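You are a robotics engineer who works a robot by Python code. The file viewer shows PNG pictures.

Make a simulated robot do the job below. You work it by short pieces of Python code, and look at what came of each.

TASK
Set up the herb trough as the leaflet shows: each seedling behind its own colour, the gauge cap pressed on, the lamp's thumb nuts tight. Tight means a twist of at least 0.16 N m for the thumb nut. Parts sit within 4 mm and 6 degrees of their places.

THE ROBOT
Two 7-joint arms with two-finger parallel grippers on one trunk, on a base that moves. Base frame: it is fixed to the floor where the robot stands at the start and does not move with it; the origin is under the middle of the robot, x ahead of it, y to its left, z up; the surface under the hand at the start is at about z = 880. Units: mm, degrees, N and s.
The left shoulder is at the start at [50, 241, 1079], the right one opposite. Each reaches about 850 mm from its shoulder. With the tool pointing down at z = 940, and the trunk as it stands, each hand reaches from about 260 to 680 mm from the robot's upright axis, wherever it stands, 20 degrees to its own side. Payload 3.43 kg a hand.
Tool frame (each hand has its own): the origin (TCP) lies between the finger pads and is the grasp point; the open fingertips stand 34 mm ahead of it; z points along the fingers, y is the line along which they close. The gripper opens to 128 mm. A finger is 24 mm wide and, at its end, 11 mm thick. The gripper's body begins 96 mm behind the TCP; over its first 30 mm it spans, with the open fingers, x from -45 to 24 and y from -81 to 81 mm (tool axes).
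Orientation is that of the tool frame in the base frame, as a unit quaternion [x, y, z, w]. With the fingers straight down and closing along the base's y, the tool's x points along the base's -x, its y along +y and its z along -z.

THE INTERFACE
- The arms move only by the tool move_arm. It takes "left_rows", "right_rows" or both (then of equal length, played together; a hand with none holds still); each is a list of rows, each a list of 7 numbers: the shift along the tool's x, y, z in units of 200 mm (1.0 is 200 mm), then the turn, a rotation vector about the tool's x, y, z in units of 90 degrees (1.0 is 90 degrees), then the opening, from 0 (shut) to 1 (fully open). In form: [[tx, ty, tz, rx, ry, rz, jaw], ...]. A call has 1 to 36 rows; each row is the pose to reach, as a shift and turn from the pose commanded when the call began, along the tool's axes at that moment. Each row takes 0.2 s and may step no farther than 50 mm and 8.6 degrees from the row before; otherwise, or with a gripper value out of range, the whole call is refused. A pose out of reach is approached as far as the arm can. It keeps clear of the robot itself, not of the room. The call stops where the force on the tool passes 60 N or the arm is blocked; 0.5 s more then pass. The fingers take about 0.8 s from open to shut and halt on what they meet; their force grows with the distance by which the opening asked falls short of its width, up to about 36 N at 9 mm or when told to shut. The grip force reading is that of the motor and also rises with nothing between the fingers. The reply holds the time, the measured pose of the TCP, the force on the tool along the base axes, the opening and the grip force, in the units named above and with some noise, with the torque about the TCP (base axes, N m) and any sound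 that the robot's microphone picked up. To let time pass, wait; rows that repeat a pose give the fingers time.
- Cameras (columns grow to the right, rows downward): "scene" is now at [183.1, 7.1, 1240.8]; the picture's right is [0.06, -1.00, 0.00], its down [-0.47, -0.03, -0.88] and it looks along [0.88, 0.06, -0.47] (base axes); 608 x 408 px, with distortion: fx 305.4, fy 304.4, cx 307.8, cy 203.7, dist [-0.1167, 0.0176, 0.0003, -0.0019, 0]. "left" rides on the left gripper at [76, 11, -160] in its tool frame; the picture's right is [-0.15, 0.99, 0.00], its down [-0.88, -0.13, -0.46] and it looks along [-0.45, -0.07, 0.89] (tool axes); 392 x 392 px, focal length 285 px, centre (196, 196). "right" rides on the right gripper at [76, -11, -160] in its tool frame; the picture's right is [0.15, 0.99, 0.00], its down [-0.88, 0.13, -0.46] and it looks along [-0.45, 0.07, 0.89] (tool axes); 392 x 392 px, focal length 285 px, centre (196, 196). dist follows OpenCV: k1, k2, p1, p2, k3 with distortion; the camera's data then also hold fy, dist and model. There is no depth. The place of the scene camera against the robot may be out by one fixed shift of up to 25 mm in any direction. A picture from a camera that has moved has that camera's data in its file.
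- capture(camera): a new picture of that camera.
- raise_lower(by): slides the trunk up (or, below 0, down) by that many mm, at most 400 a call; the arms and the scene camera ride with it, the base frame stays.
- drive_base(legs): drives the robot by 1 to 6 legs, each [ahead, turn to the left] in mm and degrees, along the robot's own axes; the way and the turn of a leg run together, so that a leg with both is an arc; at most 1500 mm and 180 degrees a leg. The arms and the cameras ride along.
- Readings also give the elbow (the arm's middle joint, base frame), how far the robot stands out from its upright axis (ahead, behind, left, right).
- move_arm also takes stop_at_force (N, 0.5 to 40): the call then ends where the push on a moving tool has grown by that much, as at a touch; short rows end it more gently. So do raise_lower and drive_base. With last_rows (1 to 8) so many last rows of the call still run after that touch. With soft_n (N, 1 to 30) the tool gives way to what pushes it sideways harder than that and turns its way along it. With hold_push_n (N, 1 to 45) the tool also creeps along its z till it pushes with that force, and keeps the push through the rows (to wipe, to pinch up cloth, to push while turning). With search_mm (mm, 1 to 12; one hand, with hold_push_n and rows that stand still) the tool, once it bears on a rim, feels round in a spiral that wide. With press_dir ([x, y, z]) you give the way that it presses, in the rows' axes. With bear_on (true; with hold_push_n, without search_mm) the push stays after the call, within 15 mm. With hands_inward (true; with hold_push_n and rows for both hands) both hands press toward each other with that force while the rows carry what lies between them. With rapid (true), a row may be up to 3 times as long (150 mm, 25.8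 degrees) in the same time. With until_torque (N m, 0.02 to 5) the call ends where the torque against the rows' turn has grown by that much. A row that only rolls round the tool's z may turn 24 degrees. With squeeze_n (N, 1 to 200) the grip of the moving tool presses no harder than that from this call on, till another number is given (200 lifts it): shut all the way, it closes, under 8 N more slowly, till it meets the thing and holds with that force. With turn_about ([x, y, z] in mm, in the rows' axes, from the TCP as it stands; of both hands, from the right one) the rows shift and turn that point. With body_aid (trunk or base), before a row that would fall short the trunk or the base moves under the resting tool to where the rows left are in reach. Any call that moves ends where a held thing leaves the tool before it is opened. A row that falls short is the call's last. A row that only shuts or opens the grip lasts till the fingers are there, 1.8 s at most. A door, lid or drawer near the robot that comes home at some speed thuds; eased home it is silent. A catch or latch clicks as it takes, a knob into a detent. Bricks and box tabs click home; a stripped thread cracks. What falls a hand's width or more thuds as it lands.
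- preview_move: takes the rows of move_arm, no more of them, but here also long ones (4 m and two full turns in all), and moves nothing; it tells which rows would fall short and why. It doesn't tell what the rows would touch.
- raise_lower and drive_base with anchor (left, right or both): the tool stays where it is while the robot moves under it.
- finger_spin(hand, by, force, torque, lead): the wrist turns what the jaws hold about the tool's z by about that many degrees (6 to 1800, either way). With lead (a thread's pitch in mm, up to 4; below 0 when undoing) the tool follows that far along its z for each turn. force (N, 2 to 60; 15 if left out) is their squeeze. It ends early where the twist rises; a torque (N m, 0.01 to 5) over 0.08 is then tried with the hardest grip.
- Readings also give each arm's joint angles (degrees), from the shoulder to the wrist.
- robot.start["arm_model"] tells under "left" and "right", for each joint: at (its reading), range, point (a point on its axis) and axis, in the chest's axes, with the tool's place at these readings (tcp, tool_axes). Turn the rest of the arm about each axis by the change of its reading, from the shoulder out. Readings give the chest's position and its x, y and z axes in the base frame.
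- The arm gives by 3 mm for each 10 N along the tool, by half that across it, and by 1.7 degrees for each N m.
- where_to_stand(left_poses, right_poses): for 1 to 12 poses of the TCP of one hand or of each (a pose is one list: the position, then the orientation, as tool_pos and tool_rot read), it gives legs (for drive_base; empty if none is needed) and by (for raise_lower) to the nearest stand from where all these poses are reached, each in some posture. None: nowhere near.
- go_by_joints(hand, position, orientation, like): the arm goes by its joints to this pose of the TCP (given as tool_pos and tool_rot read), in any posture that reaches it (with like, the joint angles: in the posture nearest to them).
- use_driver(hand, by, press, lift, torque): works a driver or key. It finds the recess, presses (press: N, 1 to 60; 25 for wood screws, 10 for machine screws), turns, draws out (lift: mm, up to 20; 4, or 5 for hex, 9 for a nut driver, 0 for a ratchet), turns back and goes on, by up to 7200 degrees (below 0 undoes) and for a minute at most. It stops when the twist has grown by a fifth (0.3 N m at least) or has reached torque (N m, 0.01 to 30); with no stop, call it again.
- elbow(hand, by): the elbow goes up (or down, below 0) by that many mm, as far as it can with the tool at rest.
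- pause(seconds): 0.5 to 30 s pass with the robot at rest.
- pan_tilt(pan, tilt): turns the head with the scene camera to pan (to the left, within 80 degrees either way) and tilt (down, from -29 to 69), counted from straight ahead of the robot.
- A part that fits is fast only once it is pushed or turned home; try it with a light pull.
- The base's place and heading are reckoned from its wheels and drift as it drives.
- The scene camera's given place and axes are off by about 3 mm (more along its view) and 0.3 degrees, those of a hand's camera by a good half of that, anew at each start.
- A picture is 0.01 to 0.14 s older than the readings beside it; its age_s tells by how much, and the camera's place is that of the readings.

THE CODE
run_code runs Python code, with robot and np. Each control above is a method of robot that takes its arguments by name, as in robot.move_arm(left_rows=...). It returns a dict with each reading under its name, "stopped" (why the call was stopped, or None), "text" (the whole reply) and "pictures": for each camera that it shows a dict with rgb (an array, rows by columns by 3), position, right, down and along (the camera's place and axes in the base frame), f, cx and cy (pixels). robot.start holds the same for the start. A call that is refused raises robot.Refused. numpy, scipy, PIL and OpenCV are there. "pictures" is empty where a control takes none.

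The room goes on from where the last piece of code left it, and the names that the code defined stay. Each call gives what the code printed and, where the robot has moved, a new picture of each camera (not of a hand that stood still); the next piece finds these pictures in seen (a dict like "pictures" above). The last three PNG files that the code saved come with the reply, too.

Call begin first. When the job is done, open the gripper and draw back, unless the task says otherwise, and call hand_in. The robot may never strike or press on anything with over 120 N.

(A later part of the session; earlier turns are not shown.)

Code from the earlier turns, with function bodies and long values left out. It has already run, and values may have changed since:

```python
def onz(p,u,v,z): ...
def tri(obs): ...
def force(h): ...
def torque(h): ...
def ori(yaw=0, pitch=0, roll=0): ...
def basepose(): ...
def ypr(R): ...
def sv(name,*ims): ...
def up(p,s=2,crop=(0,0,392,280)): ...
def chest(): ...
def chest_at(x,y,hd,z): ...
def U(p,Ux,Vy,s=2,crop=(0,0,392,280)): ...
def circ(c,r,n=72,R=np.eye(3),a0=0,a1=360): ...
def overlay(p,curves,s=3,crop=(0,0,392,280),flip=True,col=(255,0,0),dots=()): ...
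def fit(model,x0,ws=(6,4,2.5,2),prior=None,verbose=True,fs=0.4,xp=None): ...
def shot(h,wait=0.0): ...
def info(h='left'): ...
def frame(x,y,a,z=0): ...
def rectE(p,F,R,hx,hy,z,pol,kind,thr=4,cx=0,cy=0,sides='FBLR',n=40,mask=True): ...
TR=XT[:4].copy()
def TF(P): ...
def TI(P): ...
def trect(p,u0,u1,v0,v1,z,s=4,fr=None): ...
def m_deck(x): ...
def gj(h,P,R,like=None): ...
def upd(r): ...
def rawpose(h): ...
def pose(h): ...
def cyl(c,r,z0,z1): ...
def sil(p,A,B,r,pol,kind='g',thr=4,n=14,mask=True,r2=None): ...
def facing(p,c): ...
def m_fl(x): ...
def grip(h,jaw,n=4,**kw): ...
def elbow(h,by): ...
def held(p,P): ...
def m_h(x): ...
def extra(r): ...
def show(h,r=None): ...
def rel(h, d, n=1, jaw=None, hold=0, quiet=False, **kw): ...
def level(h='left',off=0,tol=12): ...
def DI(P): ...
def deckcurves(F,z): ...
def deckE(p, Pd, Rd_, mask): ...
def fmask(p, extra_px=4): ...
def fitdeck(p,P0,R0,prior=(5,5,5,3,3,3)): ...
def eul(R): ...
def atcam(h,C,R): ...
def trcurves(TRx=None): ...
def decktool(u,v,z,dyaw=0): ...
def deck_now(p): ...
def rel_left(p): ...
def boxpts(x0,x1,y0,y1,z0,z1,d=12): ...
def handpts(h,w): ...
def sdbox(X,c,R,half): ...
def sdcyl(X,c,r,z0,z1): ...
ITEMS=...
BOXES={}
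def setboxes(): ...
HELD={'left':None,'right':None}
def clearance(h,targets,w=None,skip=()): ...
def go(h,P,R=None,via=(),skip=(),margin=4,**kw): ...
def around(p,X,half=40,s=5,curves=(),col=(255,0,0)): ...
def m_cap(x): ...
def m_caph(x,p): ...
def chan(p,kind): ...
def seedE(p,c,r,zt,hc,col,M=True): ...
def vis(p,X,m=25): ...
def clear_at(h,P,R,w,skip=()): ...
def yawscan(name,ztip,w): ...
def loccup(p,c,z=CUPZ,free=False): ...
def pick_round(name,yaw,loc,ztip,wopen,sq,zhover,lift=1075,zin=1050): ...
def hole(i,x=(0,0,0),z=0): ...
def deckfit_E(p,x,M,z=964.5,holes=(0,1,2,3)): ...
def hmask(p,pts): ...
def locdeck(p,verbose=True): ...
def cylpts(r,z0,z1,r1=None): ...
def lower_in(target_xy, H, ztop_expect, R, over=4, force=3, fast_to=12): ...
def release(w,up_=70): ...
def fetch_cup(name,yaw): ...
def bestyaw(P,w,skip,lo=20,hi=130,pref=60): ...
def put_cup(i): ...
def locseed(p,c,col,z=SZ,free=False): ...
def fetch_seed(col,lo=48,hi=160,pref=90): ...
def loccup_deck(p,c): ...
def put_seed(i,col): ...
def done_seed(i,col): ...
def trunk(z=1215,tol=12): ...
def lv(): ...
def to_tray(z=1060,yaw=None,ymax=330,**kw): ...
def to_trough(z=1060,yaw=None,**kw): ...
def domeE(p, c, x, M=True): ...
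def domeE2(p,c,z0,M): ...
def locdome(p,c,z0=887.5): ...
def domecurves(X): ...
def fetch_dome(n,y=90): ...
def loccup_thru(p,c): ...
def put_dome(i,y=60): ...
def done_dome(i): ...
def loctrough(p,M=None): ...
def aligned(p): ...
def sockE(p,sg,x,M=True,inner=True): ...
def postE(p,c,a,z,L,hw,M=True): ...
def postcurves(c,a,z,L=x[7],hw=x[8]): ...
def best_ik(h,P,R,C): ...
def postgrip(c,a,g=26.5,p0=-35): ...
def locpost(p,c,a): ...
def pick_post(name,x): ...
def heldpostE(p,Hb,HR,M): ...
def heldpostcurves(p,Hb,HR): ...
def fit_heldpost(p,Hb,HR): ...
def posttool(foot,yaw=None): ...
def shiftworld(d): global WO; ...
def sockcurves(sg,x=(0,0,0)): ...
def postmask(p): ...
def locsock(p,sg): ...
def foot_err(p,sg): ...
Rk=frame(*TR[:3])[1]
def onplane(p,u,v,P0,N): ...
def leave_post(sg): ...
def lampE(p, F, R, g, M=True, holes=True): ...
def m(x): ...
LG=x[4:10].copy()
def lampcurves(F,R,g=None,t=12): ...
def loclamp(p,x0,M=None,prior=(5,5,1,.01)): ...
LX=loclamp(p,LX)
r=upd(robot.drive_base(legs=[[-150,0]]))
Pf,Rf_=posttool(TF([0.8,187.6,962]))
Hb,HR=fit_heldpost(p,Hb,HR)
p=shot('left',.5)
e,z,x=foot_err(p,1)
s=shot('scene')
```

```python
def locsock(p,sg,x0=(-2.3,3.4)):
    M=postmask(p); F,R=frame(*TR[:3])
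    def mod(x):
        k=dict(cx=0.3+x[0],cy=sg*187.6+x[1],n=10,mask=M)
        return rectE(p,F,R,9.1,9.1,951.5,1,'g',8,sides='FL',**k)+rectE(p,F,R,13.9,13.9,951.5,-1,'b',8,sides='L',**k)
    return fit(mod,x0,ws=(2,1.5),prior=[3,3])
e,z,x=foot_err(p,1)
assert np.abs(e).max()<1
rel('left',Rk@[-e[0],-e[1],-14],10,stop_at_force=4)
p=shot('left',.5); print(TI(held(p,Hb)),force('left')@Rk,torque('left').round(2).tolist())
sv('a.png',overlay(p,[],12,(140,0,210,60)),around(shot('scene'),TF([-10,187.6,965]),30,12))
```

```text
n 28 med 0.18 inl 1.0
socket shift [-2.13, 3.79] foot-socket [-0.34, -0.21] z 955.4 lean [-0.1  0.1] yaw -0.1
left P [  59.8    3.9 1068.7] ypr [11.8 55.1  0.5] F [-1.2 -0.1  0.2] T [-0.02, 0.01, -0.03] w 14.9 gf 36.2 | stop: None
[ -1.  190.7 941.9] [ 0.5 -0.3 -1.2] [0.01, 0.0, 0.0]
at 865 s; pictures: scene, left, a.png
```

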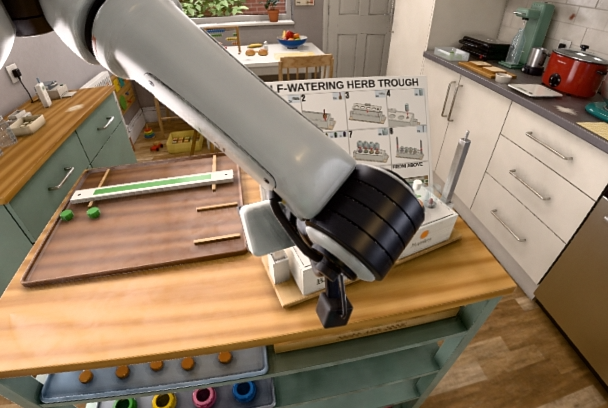

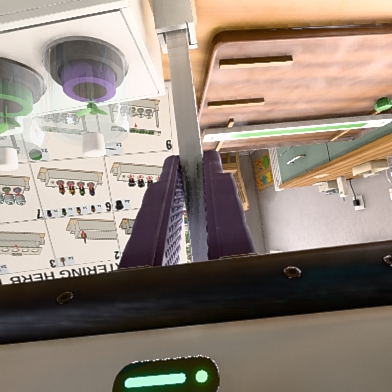

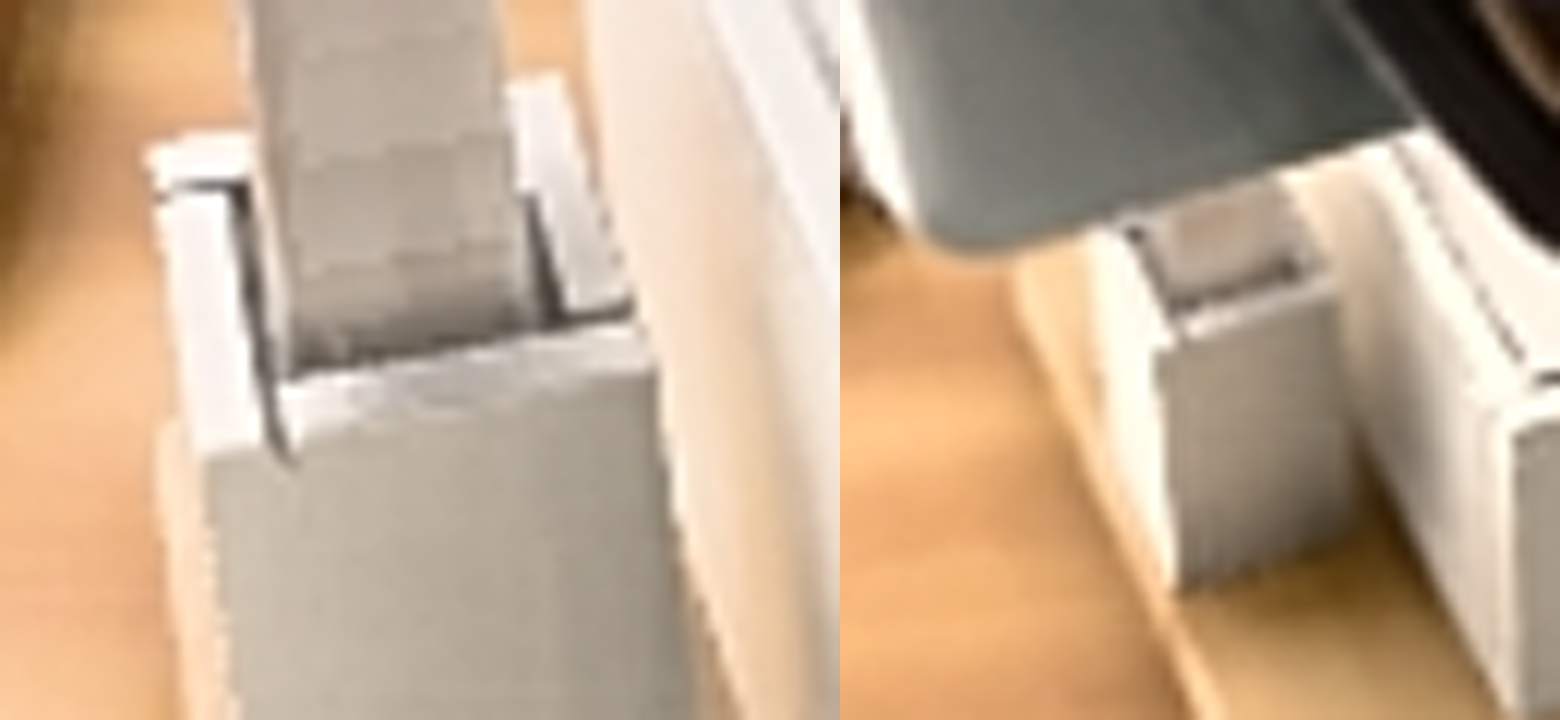

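```python
def moveTR(du,dv,dyaw=0):
    old=TR.copy(); Fo,Ro=frame(*old[:3]); TR[:2]=TF([du,dv,0])[:2]; TR[2]+=dyaw; Fn,Rn=frame(*TR[:3])
    mp=lambda P: Fn((np.r_[P[:2],0]-np.r_[old[:2],0])@Ro)[:2]
    for n,v in ITEMS.items(): v[:2]=list(mp(np.array(v[:2])))
    for n in list(BOXES):
        if n not in('trough','sockets','handle','leaflet','table'): c,R,hf=BOXES[n]; BOXES[n]=(np.r_[mp(c),c[2]],Rn@Ro.T@R,hf)
    setboxes()
moveTR(-1.0,3.2)
H_=HELD['left']; HELD['left']=None; P,R=pose('left'); print(clearance('left',[(P+[0,0,-46],R)],w=27)); HELD['left']=H_
rel('left',Rk@[0,0,-52],22,stop_at_force=6)
rel('left',[0,0,-3],3,hold=3); p=shot('left'); print(TI(held(p,Hb)),force('left')@Rk,torque('left').round(2).tolist())
rel('left',[0,0,3],2,hold=1,quiet=True)
sv('a.png',overlay(p,[],5,(90,0,250,180)))
```

```text
{'d0': 3.3, 's0': 16.1}
left P [  59.2    4.8 1024.3] ypr [12.1 55.1  0.3] F [-0.6  0.3  1.1] T [0.02, 0.05, 0.0] w 14.9 gf 36.4 | stop: stopped in row 22 (left hand): the force on the tool changed by as much as was asked
left P [  59.3    4.6 1023.1] ypr [12.1 55.4  0.4] F [-1.4  0.9  6.3] T [0.04, -0.03, 0.01] w 14.9 gf 35.9 | stop: None
[  0.5 188.1 896.4] [-1.2  1.2  6.3] [0.04, -0.03, 0.01]
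at 872 s; pictures: scene, left, a.png
```

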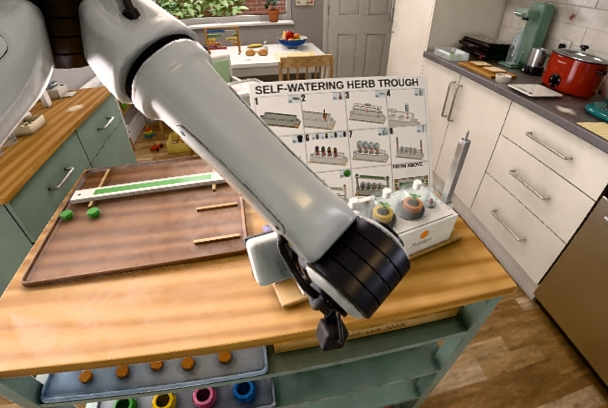

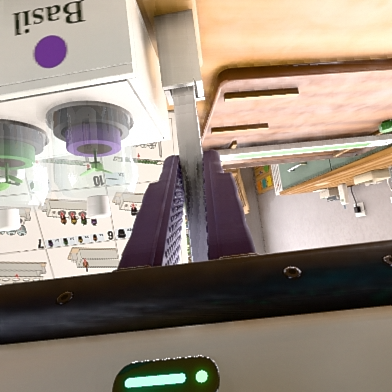

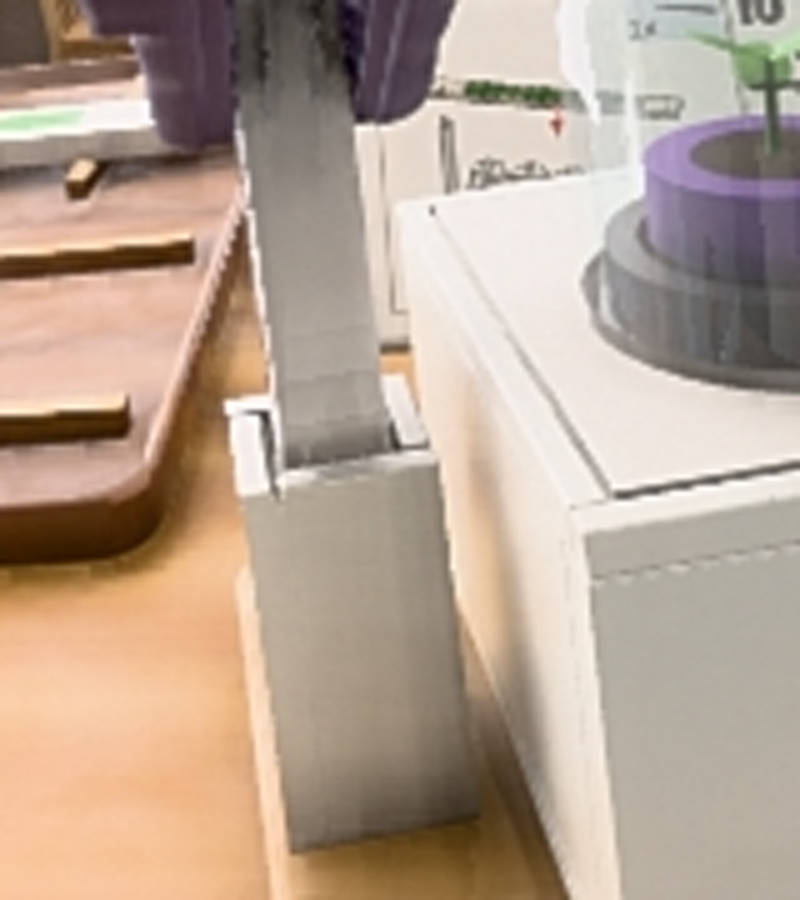

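```python
grip('left',23/128,3); HELD['left']=None
P,R=pose('left'); rel('left',-R[:,2]*48,8,stop_at_force=4)
BOXES['upright+1']=(TF([0,187.6,1005]),frame(*TR[:3])[1],np.array([10,10,110.]))
P,R=pose('left')
go('left',P+Rk@[-5,60,20],R,margin=2); 
go('left',[120,140,1120],ori(12,10),via=[([60,110,1110],ori(12,40))],margin=8); info()
```

```text
left P [  59.4    4.7 1023.1] ypr [12.3 55.2  0.2] F [-0.2 -0.3  0. ] T [0.01, 0.0, 0.01] w 22.9 gf 0.1 | stop: None
left P [  21.1   -5.7 1052.3] ypr [12.2 55.2  0.2] F [-0.6  0.  -0.5] T [0.0, -0.02, -0.02] w 22.9 gf 0.0 | stop: None
   near {'upright+1': 16.6}
left P [   3.7   52.1 1071.3] ypr [11.9 55.2  0.4] F [-0.3  0.6  0.2] T [0.01, -0.02, 0.0] w 22.9 gf 0.1 | stop: None
left P [ 117.3  142.2 1119.1] ypr [12.2  9.8 -0.4] F [-1.1 -0.   0. ] T [0.05, 0.02, 0.0] w 22.9 gf 0.0 | stop: None
  q [136.0, 61.1, -121.5, 109.5, -77.0, 91.8, -93.9] elbow [ -18.8  417.8 1329.4]
at 879 s; pictures: scene, left
```

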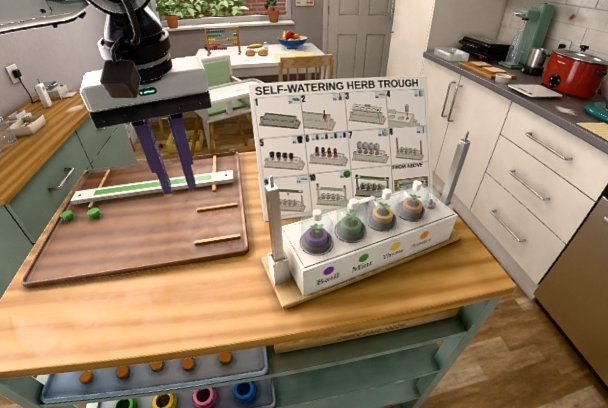

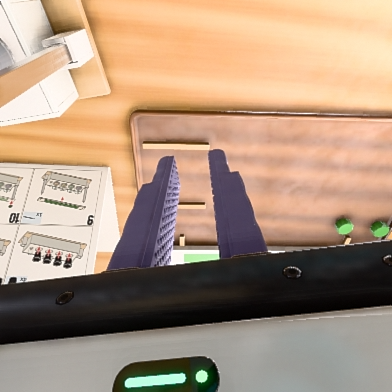

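```python
seeds=[[113.8,30.1,-80.8,74.9,-74.2,110,-40],[130,50,-100,110,-50,100,30],[90,70,-90,60,-90,90,-60]]
ts=[('lamppick',[422,291,932],ori(92)),('lamp',TF([0,0,1132]),ori(103)),('lamphi',TF([0,0,1170]),ori(103)),('nutL',TF([0,187.6,1150]),ori(103)),('nutLhi',TF([0,187.6,1180]),ori(103)),('nutR',TF([0,-187.6,1150]),ori(80)),('nutRhi',TF([0,-187.6,1180]),ori(80))]
for st in [(-302,0,-32),(-302,0,-45),(-302,0,-60)]:
    C=chest_at(*st,1225); print(st)
    for n,P,R in ts:
        b=best_ik('left',P,R,C); print(f'  {n:8s} err {b[1]:5.1f} margin {b[2]:5.1f}',b[0].round(0),'elbow',b[3].round(0))
go('left',[115,235,1110],ori(30,0),jaw=1.0,quiet=True); level(); info()
r=upd(robot.drive_base(legs=[[148,0]])); print(r['stopped']); extra(r); print(basepose(),chest()[0]); show('left'); info(); show('right')
upd(robot.pan_tilt(pan=20,tilt=35))
```

```text
(-302, 0, -32)
  lamppick err   0.0 margin  35.0 [  89.   68. -101.   51.  -82.   80.  -74.] elbow [ 130.  345. 1218.]
  lamp     err   0.0 margin  26.5 [ 120.   22. -103.   91.  -63.   88.   20.] elbow [ 140.  126. 1367.]
  lamphi   err   0.0 margin  23.5 [ 124.   21. -104.   87.  -58.   91.   18.] elbow [ 128.  126. 1388.]
  nutL     err   0.0 margin  18.5 [ 130.   55. -101.  125.  -58.   95.   25.] elbow [ 124.  304. 1348.]
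  nutLhi   err   0.0 margin  16.9 [ 134.   54. -100.  122.  -54.   98.   23.] elbow [ 118.  302. 1362.]
  nutR     err  43.9 margin   0.0 [107. -23. -91.   5. -79. 104. -36.] elbow [  19.  -81. 1307.]
  nutRhi   err  49.8 margin   0.0 [111. -23. -90.   4. -79. 107. -36.] elbow [  15.  -78. 1322.]
(-302, 0, -45)
  lamppick err   0.0 margin  35.9 [ 77.  92. -89.  62. -84.  79. -73.] elbow [ 132.  347. 1223.]
  lamp     err   0.0 margin  23.9 [ 123.   41. -105.  105.  -65.   91.   29.] elbow [ 186.  119. 1354.]
  lamphi   err   0.0 margin  20.9 [ 128.   39. -105.  101.  -60.   94.   27.] elbow [ 176.  120. 1374.]
  nutL     err   0.0 margin   8.9 [131.  73. -94. 135. -56. 105.  34.] elbow [ 169.  282. 1295.]
  nutLhi   err   0.0 margin   7.5 [138.  71. -97. 131. -52. 108.  34.] elbow [ 165.  279. 1314.]
  nutR     err   0.0 margin  17.9 [ 113.    5. -105.   45.  -65.   97.  -16.] elbow [ 112.  -64. 1340.]
  nutRhi   err   0.0 margin  14.5 [ 115.    2. -106.   39.  -63.  100.  -19.] elbow [  99.  -70. 1352.]
(-302, 0, -60)
  lamppick err   0.0 margin  33.2 [ 79. 114. -99.  64. -77.  75. -80.] elbow [ 132.  315. 1242.]
  lamp     err   0.0 margin  16.4 [ 127.   64. -105.  119.  -67.   99.   38.] elbow [ 228.  102. 1315.]
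  lamphi   err   0.0 margin  13.1 [ 133.   61. -106.  115.  -62.  102.   37.] elbow [ 222.  100. 1335.]
  nutL     err  20.3 margin   0.0 [ 97.  95. -48. 143. -47. 115.  42.] elbow [ 194.  244. 1237.]
  nutLhi   err  67.3 margin   0.0 [133.  89. -77. 139. -42. 115.  47.] elbow [ 207.  219. 1245.]
  nutR     err   0.0 margin  19.4 [ 118.   32. -108.   72.  -67.   96.   -3.] elbow [ 182.  -59. 1349.]
  nutRhi   err   0.0 margin  16.9 [ 122.   30. -109.   68.  -64.   98.   -5.] elbow [ 172.  -61. 1365.]
  q [93.3, 76.6, -68.5, 105.4, -82.4, 114.0, -87.9] elbow [ -31.5  464.4 1225.5]
None
(np.float64(-302.7648266549377), np.float64(4.7612751029060725), np.float64(-31.5)) [-303.3    1.7 1211.8]
left P [ 241.3  156.8 1109.7] ypr [30.1  0.1  0.5] F [0.6 0.6 0.5] T [-0.02, 0.05, 0.02] w 128.2 gf 0.0 | stop: None
  q [93.4, 76.5, -68.6, 105.3, -82.4, 114.1, -87.9] elbow [  97.1  387.3 1223. ]
right P [ -87.  -494.4 1139.8] ypr [-39.5  -0.1  -0. ] F [ 0.1 -0.1 -0.9] T [0.03, -0.02, -0.02] w 128.0 gf 0.0 | stop: None
at 885 s; pictures: scene, right, left
```

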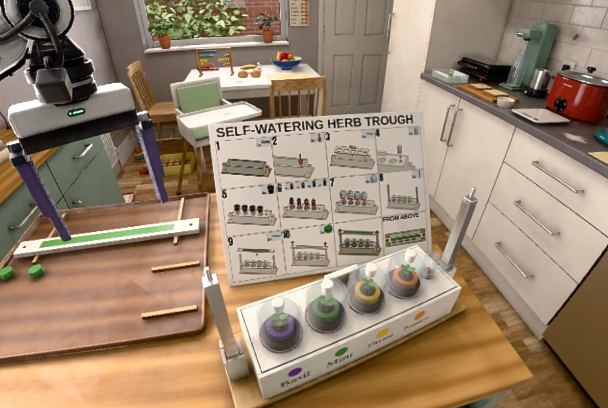

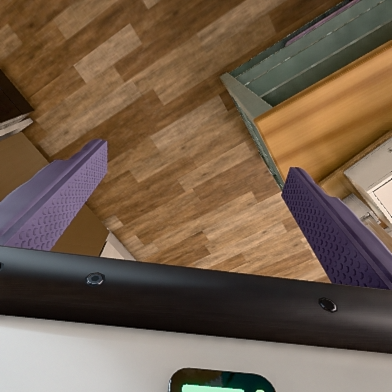

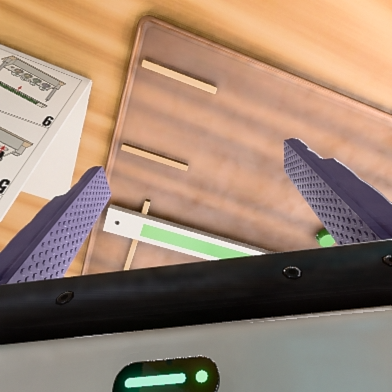

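```python
trunk(1225,8)
go('left',[200,80,1190],ori(20,0),margin=10,quiet=True); info()
UV_=[]
for P,R in [(TF([30,187,1190]),ori(13,0)),(TF([0,150,1190]),ori(103,10)),(TF([-10,120,1180]),ori(60,25,15)),(TF([0,-110,1190]),ori(-55,25)),(TF([-5,-150,1190]),ori(10,20,-30))]:
    try:
        go('left',P,R,margin=10,quiet=True); UV_.append(shot('left',.5)); info()
    except RuntimeError as e: print(e)
for p in UV_: print(loctrough(p),fit.n,fit.inl)
sv('a.png',*[up(p,1.4) for p in UV_[:3]]); sv('b.png',*[up(p,2) for p in UV_[3:]])
```

```text
q [114.7, 63.9, -82.4, 105.1, -70.5, 115.4, -82.3] elbow [ 124.5  335.8 1293.6]
  q [122.6, 54.2, -88.0, 115.6, -59.5, 106.5, -69.3] elbow [ 134.3  296.4 1333.4]
  q [133.3, 38.1, -104.8, 107.1, -50.8, 102.2, 20.4] elbow [ 120.7  234.7 1391.6]
  q [134.3, 16.2, -117.2, 92.6, -44.8, 108.3, -23.1] elbow [  93.3  123.2 1429.4]
  q [119.1, 15.6, -96.1, 84.7, -80.0, 77.0, -133.5] elbow [ 125.8   97.1 1371. ]
  q [121.7, 11.4, -101.3, 87.2, -89.4, 68.3, -65.4] elbow [ 113.6   80.1 1381.5]
[1.2 0.  0.1 0.4] 113 0.9026548672566371
[1.5 0.8 0.1 0.1] 130 1.0
[1.6 0.2 0.  0. ] 116 1.0
[ 1.4 -1.6  0.   0.2] 121 1.0
[ 1.3 -0.3 -0.   0. ] 96 1.0
at 901 s; pictures: scene, right, left, a.png, b.png
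```

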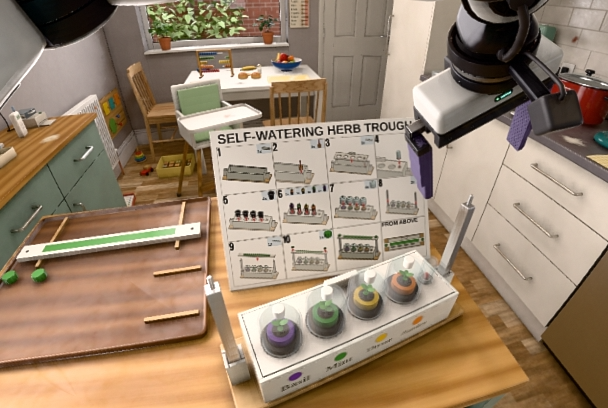

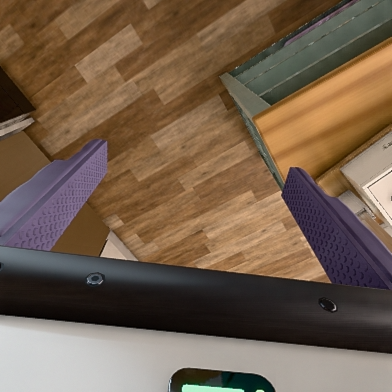

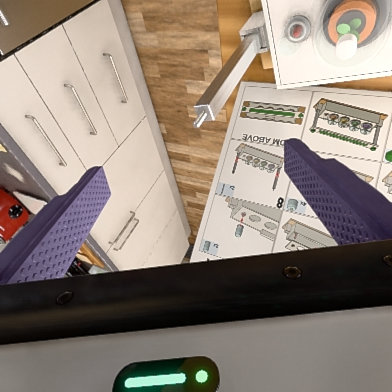

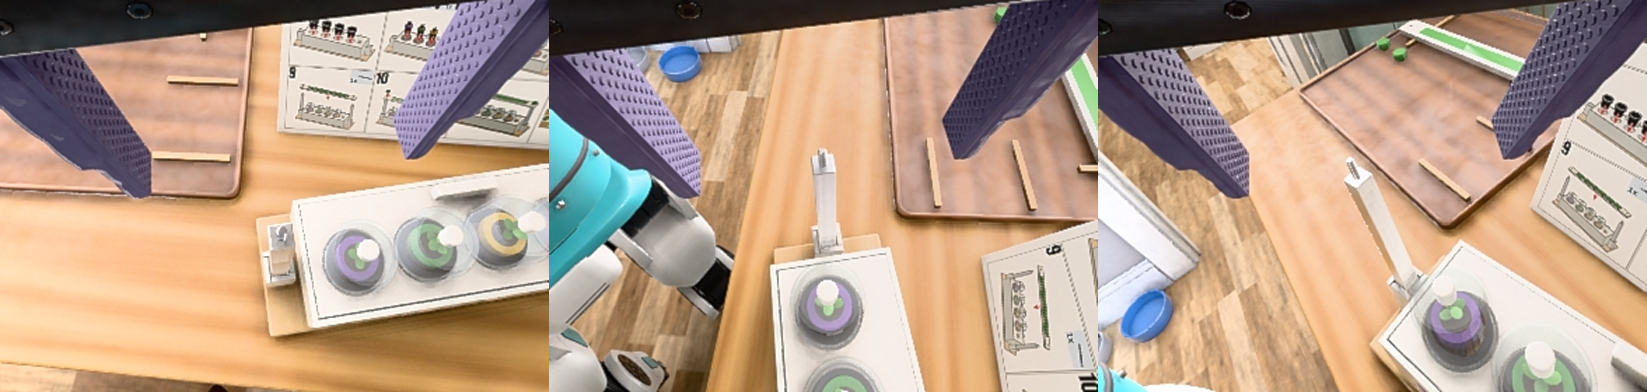

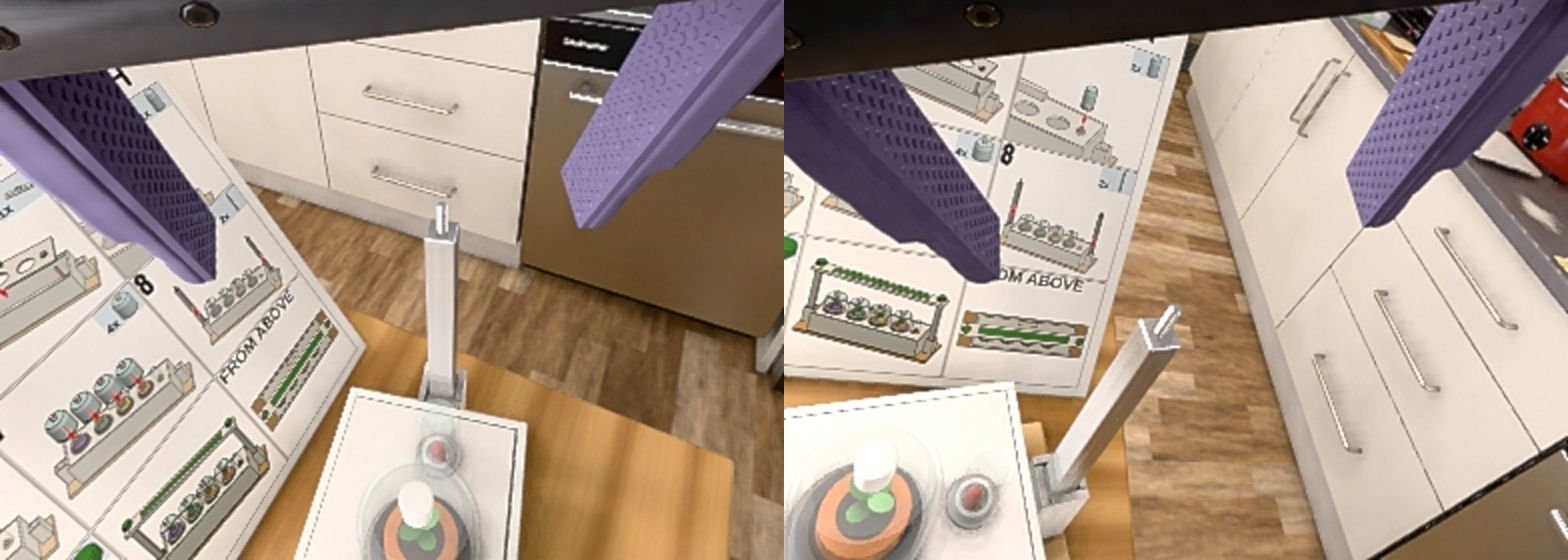

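```python
print(basepose(), TR, LX)
print(ITEMS, BOXES.keys(), HELD)
```

```text
(np.float64(-302.3196689826321), np.float64(4.412226901668177), np.float64(-31.5)) [ 121.  -174.    12.7  965.3] [422.2 291.2   1.8 906.8]
{'nut1': [np.float64(346.22294841358064), np.float64(491.20301532488), 13, 885, 902], 'nut2': [np.float64(342.62294841358073), np.float64(425.80301532488016), 13, 885, 902], 'gcap': [np.float64(141.52884056525735), np.float64(-304.57630746687295), 13, 964, 1010], 'in3': [np.float64(131.67906385942064), np.float64(-256.5165981087067), 25.5, 964, 975], 'in2': [np.float64(116.7750262159142), np.float64(-190.17001069141043), 25.5, 964, 975], 'in1': [np.float64(101.87098857240775), np.float64(-123.82342327411408), 25.5, 964, 975], 'in0': [np.float64(86.9669509289013), np.float64(-57.47683585681774), 25.5, 964, 975], 's3': [np.float64(131.67906385942064), np.float64(-256.5165981087067), 19, 964, 1005], 's2': [np.float64(116.7750262159142), np.float64(-190.17001069141043), 19, 964, 1005], 's1': [np.float64(101.87098857240775), np.float64(-123.82342327411408), 19, 964, 1005], 's0': [np.float64(86.9669509289013), np.float64(-57.47683585681774), 19, 964, 1005], 'd3': [np.float64(131.67906385942064), np.float64(-256.5165981087067), 30, 964, 1019], 'k3': [np.float64(131.67906385942064), np.float64(-256.5165981087067), 8, 964, 1035], 'd2': [np.float64(116.7750262159142), np.float64(-190.17001069141043), 30, 964, 1019], 'k2': [np.float64(116.7750262159142), np.float64(-190.17001069141043), 8, 964, 1035], 'd1': [np.float64(101.87098857240775), np.float64(-123.82342327411408), 30, 964, 1019], 'k1': [np.float64(101.87098857240775), np.float64(-123.82342327411408), 8, 964, 1035], 'd0': [np.float64(86.9669509289013), np.float64(-57.47683585681774), 30, 964, 1019], 'k0': [np.float64(86.9669509289013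), np.float64(-57.47683585681774), 8, 964, 1035]} dict_keys(['trough', 'sockets', 'handle', 'leaflet', 'table', 'lamp', 'upright-1', 'upright+1']) {'left': None, 'right': None}
at 901 s; pictures: none, as the robot has not moved
```

```python
print(LG, BOXES)
UA=[aligned(p) for p in UV_]
ims=[]
for i,p in enumerate(UA):
    s=1 if i<3 else -1
    X=TF([0.3,s*187.6,1105])
    print(i,p['position'].round(1), np.linalg.norm(p['position']-X).round(0))
    ims.append(around(p,X,30,6,[circ(TF([0.3,s*187.6,1114]),3),circ(TF([0.3,s*187.6,1096]),3)]))
sv('a.png',*ims[:3]); sv('b.png',*ims[3:])
```

```text
[ 21.1 205.1  11.7 149.7 187.8   3.6] {'trough': (array([ 121., -174.,  922.]), array([[ 1. , -0.2,  0. ],
       [ 0.2,  1. ,  0. ],
       [ 0. ,  0. ,  1. ]]), array([ 56. , 166. ,  43.5])), 'sockets': (array([ 121., -174.,  918.]), array([[ 1. , -0.2,  0. ],
       [ 0.2,  1. ,  0. ],
       [ 0. ,  0. ,  1. ]]), array([ 14, 200,  38])), 'handle': (array([ 159.6, -165.4,  975. ]), array([[ 1. , -0.2,  0. ],
       [ 0.2,  1. ,  0. ],
       [ 0. ,  0. ,  1. ]]), array([ 6.5, 30. , 10. ])), 'leaflet': (array([ 303.2, -196. , 1029.3]), array([[ 0.9,  0. ,  0.3],
       [ 0. ,  1. ,  0. ],
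       [-0.3,  0. ,  0.9]]), array([  4, 203, 150])), 'table': (array([300.,  50., 440.]), array([[1., 0., 0.],
       [0., 1., 0.],
       [0., 0., 1.]]), array([325., 500., 445.])), 'lamp': (array([420.5, 294.1, 901. ]), array([[ 1., -0.,  0.],
       [ 0.,  1.,  0.],
       [ 0.,  0.,  1.]]), array([ 21., 205.,   6.])), 'upright-1': (array([ 162.2, -357.1, 1005. ]), array([[ 1. , -0.2,  0. ],
       [ 0.2,  1. ,  0. ],
       [ 0. ,  0. ,  1. ]]), array([ 10.,  10., 110.])), 'upright+1': (array([  79.9,    9. , 1005. ]), array([[ 1. , -0.2,  0. ],
       [ 0.2,  1. ,  0. ],
       [ 0. ,  0. ,  1. ]]), array([ 10.,  10., 110.]))}
0 [  32.3    9.4 1349.9] 250.0
1 [  97.3 -129.9 1336. ] 270.0
2 [  40.4 -191.2 1292.5] 277.0
3 [  78.2 -163.1 1303.4] 290.0
4 [  17.  -251.3 1287.6] 256.0
at 901 s; pictures: a.png, b.png
```

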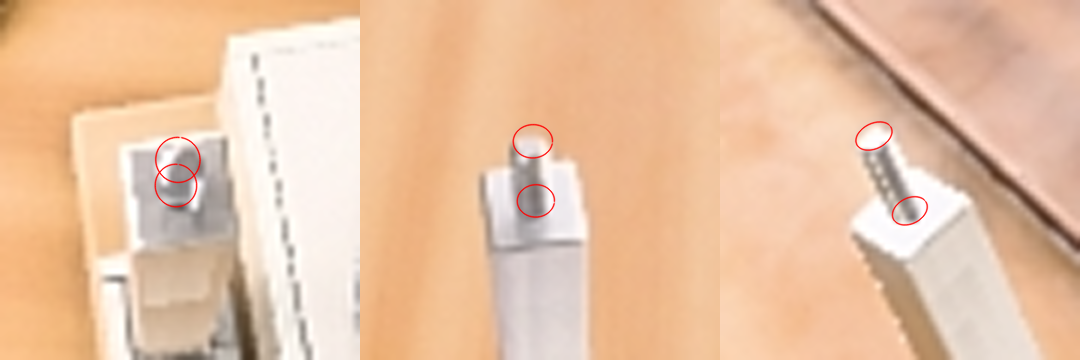

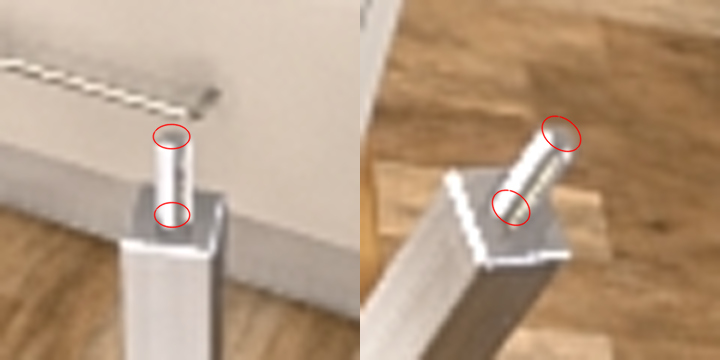

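```python
def postcurves(u,v,z=1096,yaw=0):
    F,R=frame(*TF([u,v,0])[:2],TR[2]+yaw)
    return [F([[-8,-8,z],[8,-8,z],[8,8,z],[-8,8,z],[-8,-8,z]]),circ(F([0,0,z+18]),3),circ(F([0,0,z]),3)]
ims=[];CR=[]
for i,p in enumerate(UA):
    s=1 if i<3 else -1
    X=TF([0.3,s*187.6,1103])
    ims.append(around(p,X,20,10,[])); CR.append(around.crop)
sv('a.png',*ims[:3]); sv('b.png',*ims[3:]); print(CR)
```

```text
[(np.int64(171), np.int64(93), np.int64(211), np.int64(133)), (np.int64(175), np.int64(146), np.int64(215), np.int64(186)), (np.int64(188), np.int64(138), np.int64(228), np.int64(178)), (np.int64(150), np.int64(149), np.int64(190), np.int64(189)), (np.int64(180), np.int64(98), np.int64(220), np.int64(138))]
at 901 s; pictures: a.png, b.png
```

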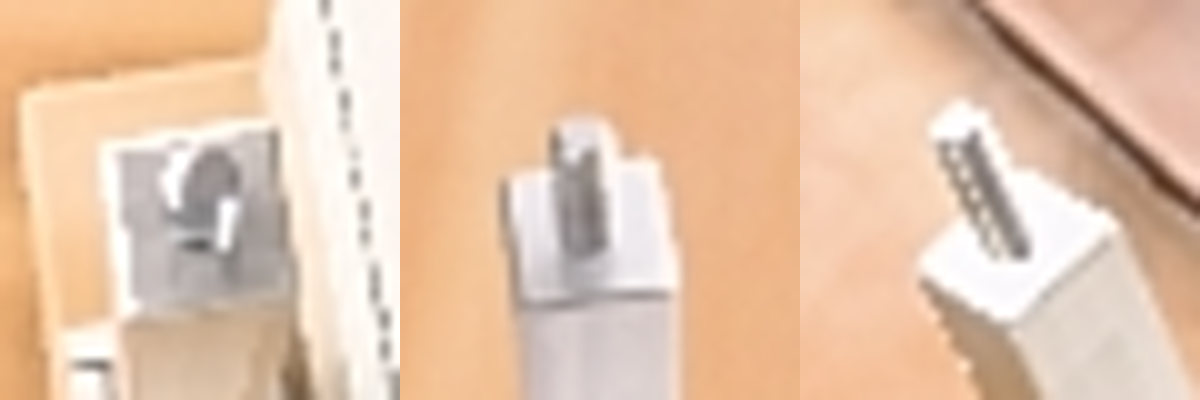

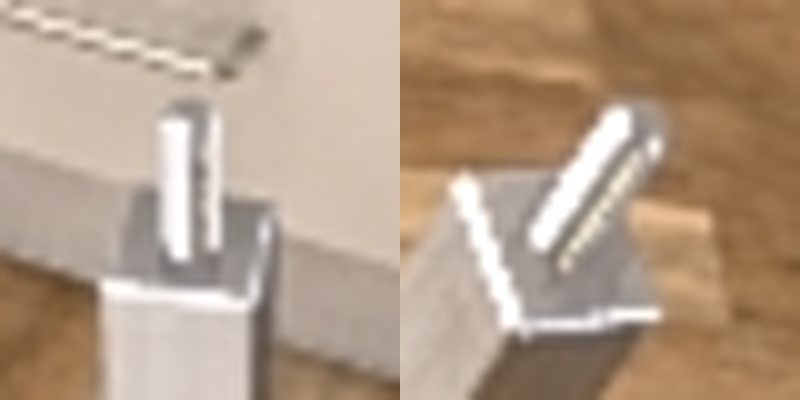

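```python
top=[(200,220),(592,231),(1020,246),(192,245),(556,248)]; tip=[(208,176),(583,137),(957,120),(187,115),(640,127)]
for nm,ids in(('L',(0,1,2)),('R',(3,4))):
    for lab,pts in(('top',top),('tip',tip)):
        X,e=tri([U(UA[i],*pts[i],10,CR[i]) for i in ids]); print(nm,lab,TI(X).round(1),e)
        z=1096 if lab=='top' else 1114
        print('    onz',[TI(onz(*U(UA[i],*pts[i],10,CR[i]),z)).round(1) for i in ids])
```

```text
L top [  -0.1  187.1 1095.6] [0.6, 0.3, 0.3]
    onz [array([  -0.8,  187.1, 1096. ]), array([   0.1,  186.9, 1096. ]), array([   0.1,  186.7, 1096. ])]
L tip [  -0.4  186.6 1114.1] [0.3, 0.3, 0.3]
    onz [array([  -0.6,  186.8, 1114. ]), array([  -0.3,  186.4, 1114. ]), array([  -0. ,  187.1, 1114. ])]
R top [  -0.4 -187.2 1095.4] [0.1, 0.1]
    onz [array([  -0.5, -186.6, 1096. ]), array([  -0.9, -186.6, 1096. ])]
R tip [   0.2 -188.  1112.4] [0.2, 0.2]
    onz [array([  -0.1, -186.5, 1114. ]), array([  -1.1, -186.5, 1114. ])]
at 901 s; pictures: none, as the robot has not moved
```

```python
STL=np.array([-0.3,186.9,1114.]); STR=np.array([-0.2,-187.3,1113.5])
moveTR(1.4,-0.2)
show('left'); info(); print(chest()[0])
go('left',TF([20,60,1190]),ori(10,0),quiet=False); info()
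to_tray(1060,10); info()
go('left',[380,280,1060],ori(10,15)); info()
p=shot('left',.5); LX=loclamp(p,LX); print(LX)
sv('a.png',overlay(p,lampcurves(*frame(*LX)),3))
```

```text
left P [ 148.6 -321.2 1188.8] ypr [  9.9  20.1 -29.8] F [-0.4  1.1 -0.1] T [0.01, 0.02, -0.02] w 128.2 gf 0.0 | stop: None
  q [121.7, 11.4, -101.3, 87.2, -89.4, 68.3, -65.4] elbow [ 113.6   80.1 1381.5]
[-303.3    1.8 1224.4]
left P [ 126.9 -111.1 1190.9] ypr [10.  -0.2 -0.1] F [-0.1 -0.7  0.9] T [-0.01, 0.01, 0.02] w 128.2 gf 0.0 | stop: None
  q [124.2, 31.9, -98.0, 95.4, -60.2, 97.4, -75.0] elbow [ 137.4  187.2 1374.9]
  q [100.1, 92.1, -84.8, 107.4, -85.7, 104.1, -122.8] elbow [  34.6  440.1 1220.9]
left P [ 379.8  280.4 1061.5] ypr [10.4 14.7  0.1] F [-0.4 -1.  -0.4] T [0.01, -0.02, -0.01] w 128.2 gf 0.0 | stop: None
  q [96.4, 84.3, -83.9, 86.8, -100.4, 92.0, -137.0] elbow [  64.8  417.2 1224. ]
n 205 med 0.16 inl 0.99
[421.6 294.4   1.9 906.8]
at 910 s; pictures: scene, left, a.png
```

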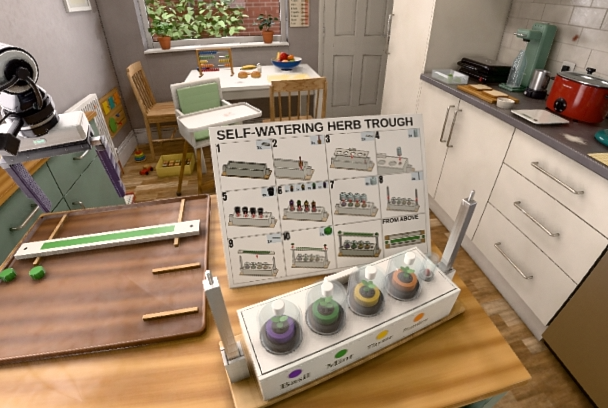

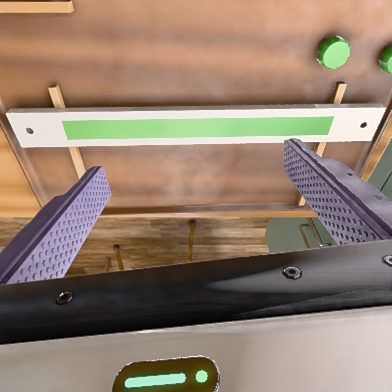

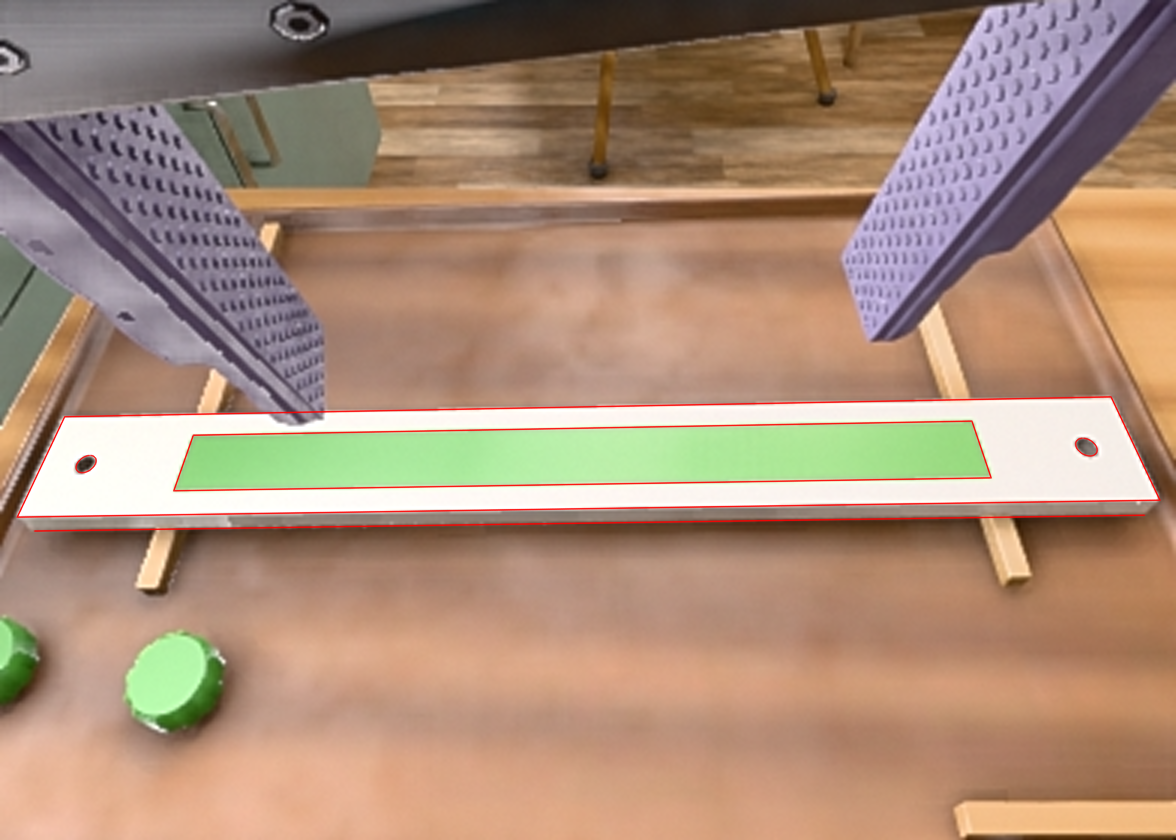

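```python
Fl,Rl=frame(*LX); BOXES['lamp']=(Fl([0,0,-6]),Rl,np.array([21.,205,6]))
RLa=ori(90+LX[2],0)
go('left',[LX[0],LX[1],1050],RLa,jaw=56/128,squeeze_n=200,hold=1); info()
p1=shot('left',.5); X1=loclamp(p1,LX); print(X1,p1['tool'][0],ypr(p1['tool'][1]))
go('left',[LX[0],LX[1],965],RLa,step=20,hold=1)
p2=shot('left',.5); X2=loclamp(p2,LX); print(X2,p2['tool'][0],ypr(p2['tool'][1]),p2['w'])
sv('a.png',overlay(p1,lampcurves(*frame(*X1)),2),overlay(p2,lampcurves(*frame(*X2)),2))
```

```text
left P [ 422.4  294.3 1049. ] ypr [91.7 -0.5 -0.2] F [-0.2 -0.3  0.8] T [0.02, -0.01, 0.02] w 55.6 gf 0.1 | stop: None
  q [97.9, 66.6, -87.0, 48.5, -94.2, 99.5, -75.1] elbow [ 129.   345.1 1235.2]
n 165 med 0.1 inl 1.0
[421.3 294.8   1.9 906.8] [ 421.8  293.5 1050.7] [91.5 -0.3 -0.3]
left P [422.2 294.  964.6] ypr [92.  -0.2  0.1] F [ 0.4 -0.2  0.5] T [-0.04, -0.01, 0.04] w 55.6 gf 0.0 | stop: None
n 118 med 0.22 inl 1.0
[421.7 294.4   2.  906.8] [422.3 294.2 964.9] [92.  -0.2  0.1] 55.6
at 915 s; pictures: scene, left, a.png
```

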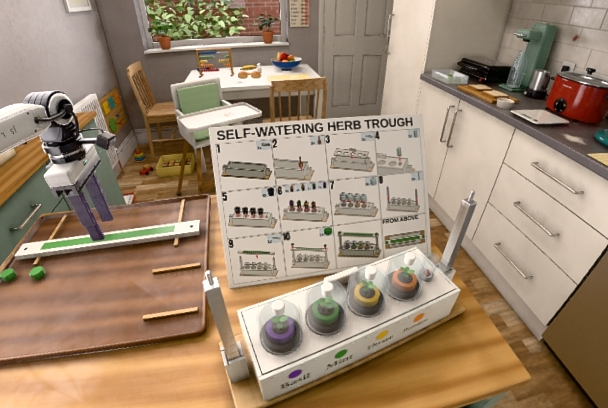

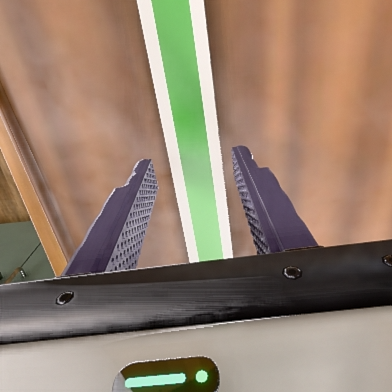

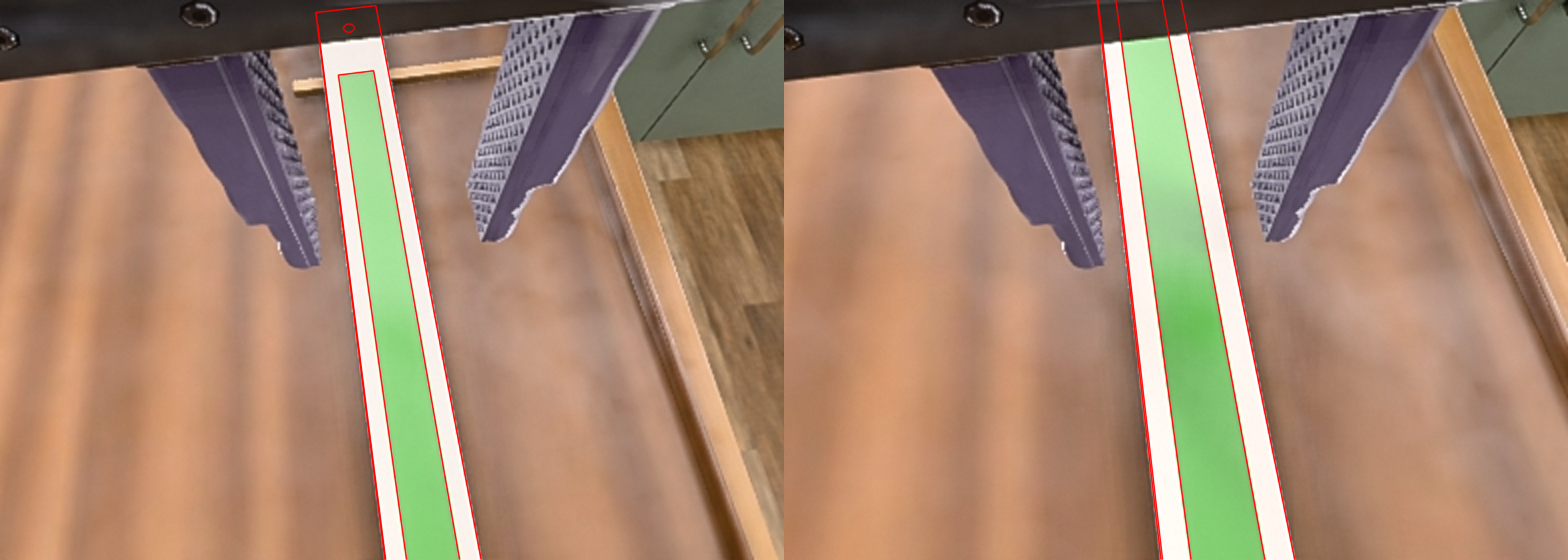

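```python
r=rel('left',[-0.5,0.3,-38.5],8,stop_at_force=4)
p3=shot('left',.5); X3=loclamp(p3,LX,prior=(5,.01,1,.01)); print(X3,p3['tool'][0],ypr(p3['tool'][1]),p3['w'])
print(p3['tool'][1].T@(np.array([X3[0],X3[1],X3[3]])-p3['tool'][0]))
sv('a.png',overlay(p3,lampcurves(*frame(*X3)),2))
```

```text
left P [420.3 296.5 926.2] ypr [92.  -0.1  0.2] F [-0.2  0.3  0.7] T [0.01, -0.03, 0.01] w 55.6 gf 0.1 | stop: None
n 97 med 0.32 inl 1.0
[420.5 294.4   2.  906.8] [420.4 296.4 926.4] [92.  -0.1  0.2] 55.6
[ 1.9 -0.1 19.6]
at 918 s; pictures: scene, left, a.png
```

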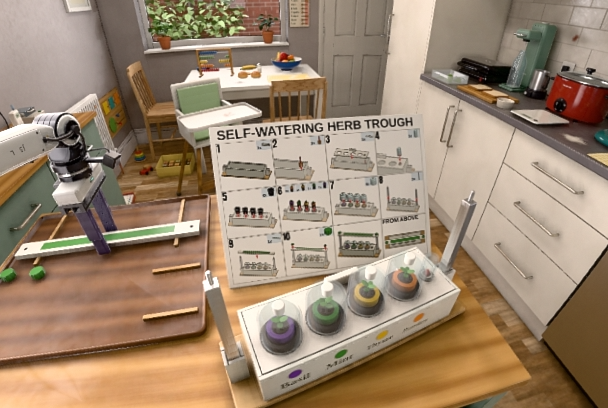

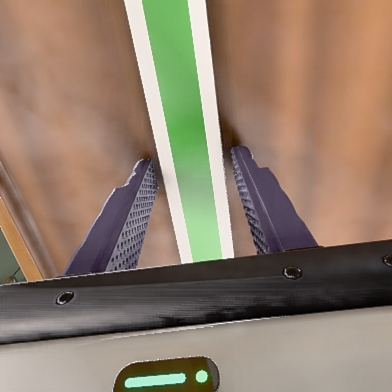

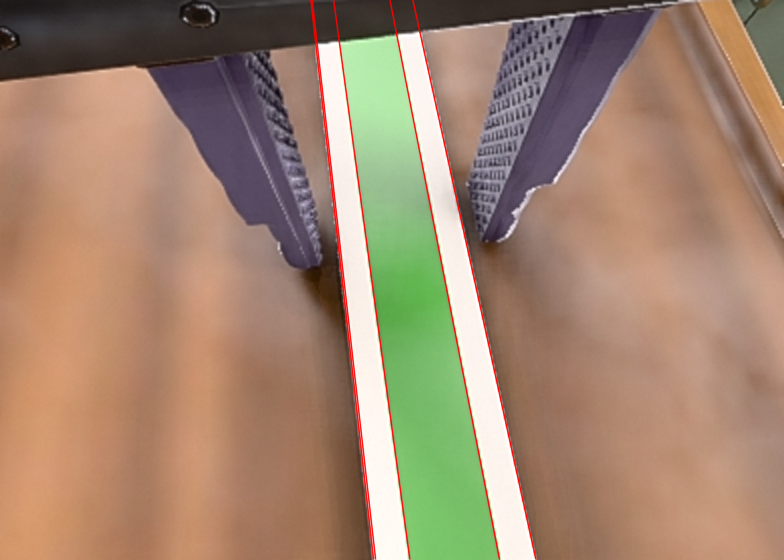

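```python
grip('left',0.0,3,squeeze_n=15); grip('left',0.0,3,squeeze_n=200)
g=shot('left',.5); Xg=loclamp(g,LX,prior=(5,.01,1,.01)); print(Xg,g['tool'][0],ypr(g['tool'][1]),g['w'])
Pg,Rg=g['tool']; print(Rg.T@(np.array([Xg[0],Xg[1],Xg[3]])-Pg))
BOXES.pop('lamp')
HELD['left']=boxpts(-205,205,-21,21,19.6,31.6)
rel('left',[0,0,12],3); rel('left',[0,0,38],3,hold=2)
g2=shot('left',.8); print(force('left'),torque('left'))
```

```text
left P [422.4 295.8 926.3] ypr [91.9  0.4 -0.1] F [-0.5  0.1  0.3] T [0.02, 0.02, 0.03] w 41.6 gf 14.2 | stop: None
left P [422.4 295.8 926.3] ypr [91.9  0.4 -0.1] F [ 0.5 -0.4  0.5] T [-0.04, -0.0, 0.02] w 41.4 gf 34.8 | stop: None
n 85 med 0.33 inl 1.0
[422.8 294.4   1.9 906.8] [422.4 295.8 926.3] [91.9  0.4 -0.1] 41.4
[ 1.5 -0.3 19.5]
left P [421.9 295.6 936.6] ypr [91.9  0.4 -0. ] F [ 0.2 -0.3 -2.1] T [-0.0, 0.01, 0.0] w 41.4 gf 34.9 | stop: None
left P [419.9 296.5 975.8] ypr [92.   0.4 -0.1] F [-0.  -0.5 -1.8] T [0.0, -0.01, 0.0] w 41.4 gf 34.8 | stop: None
[-0.1 -0.  -2.2] [-0. -0.  0.]
at 924 s; pictures: scene, left
```

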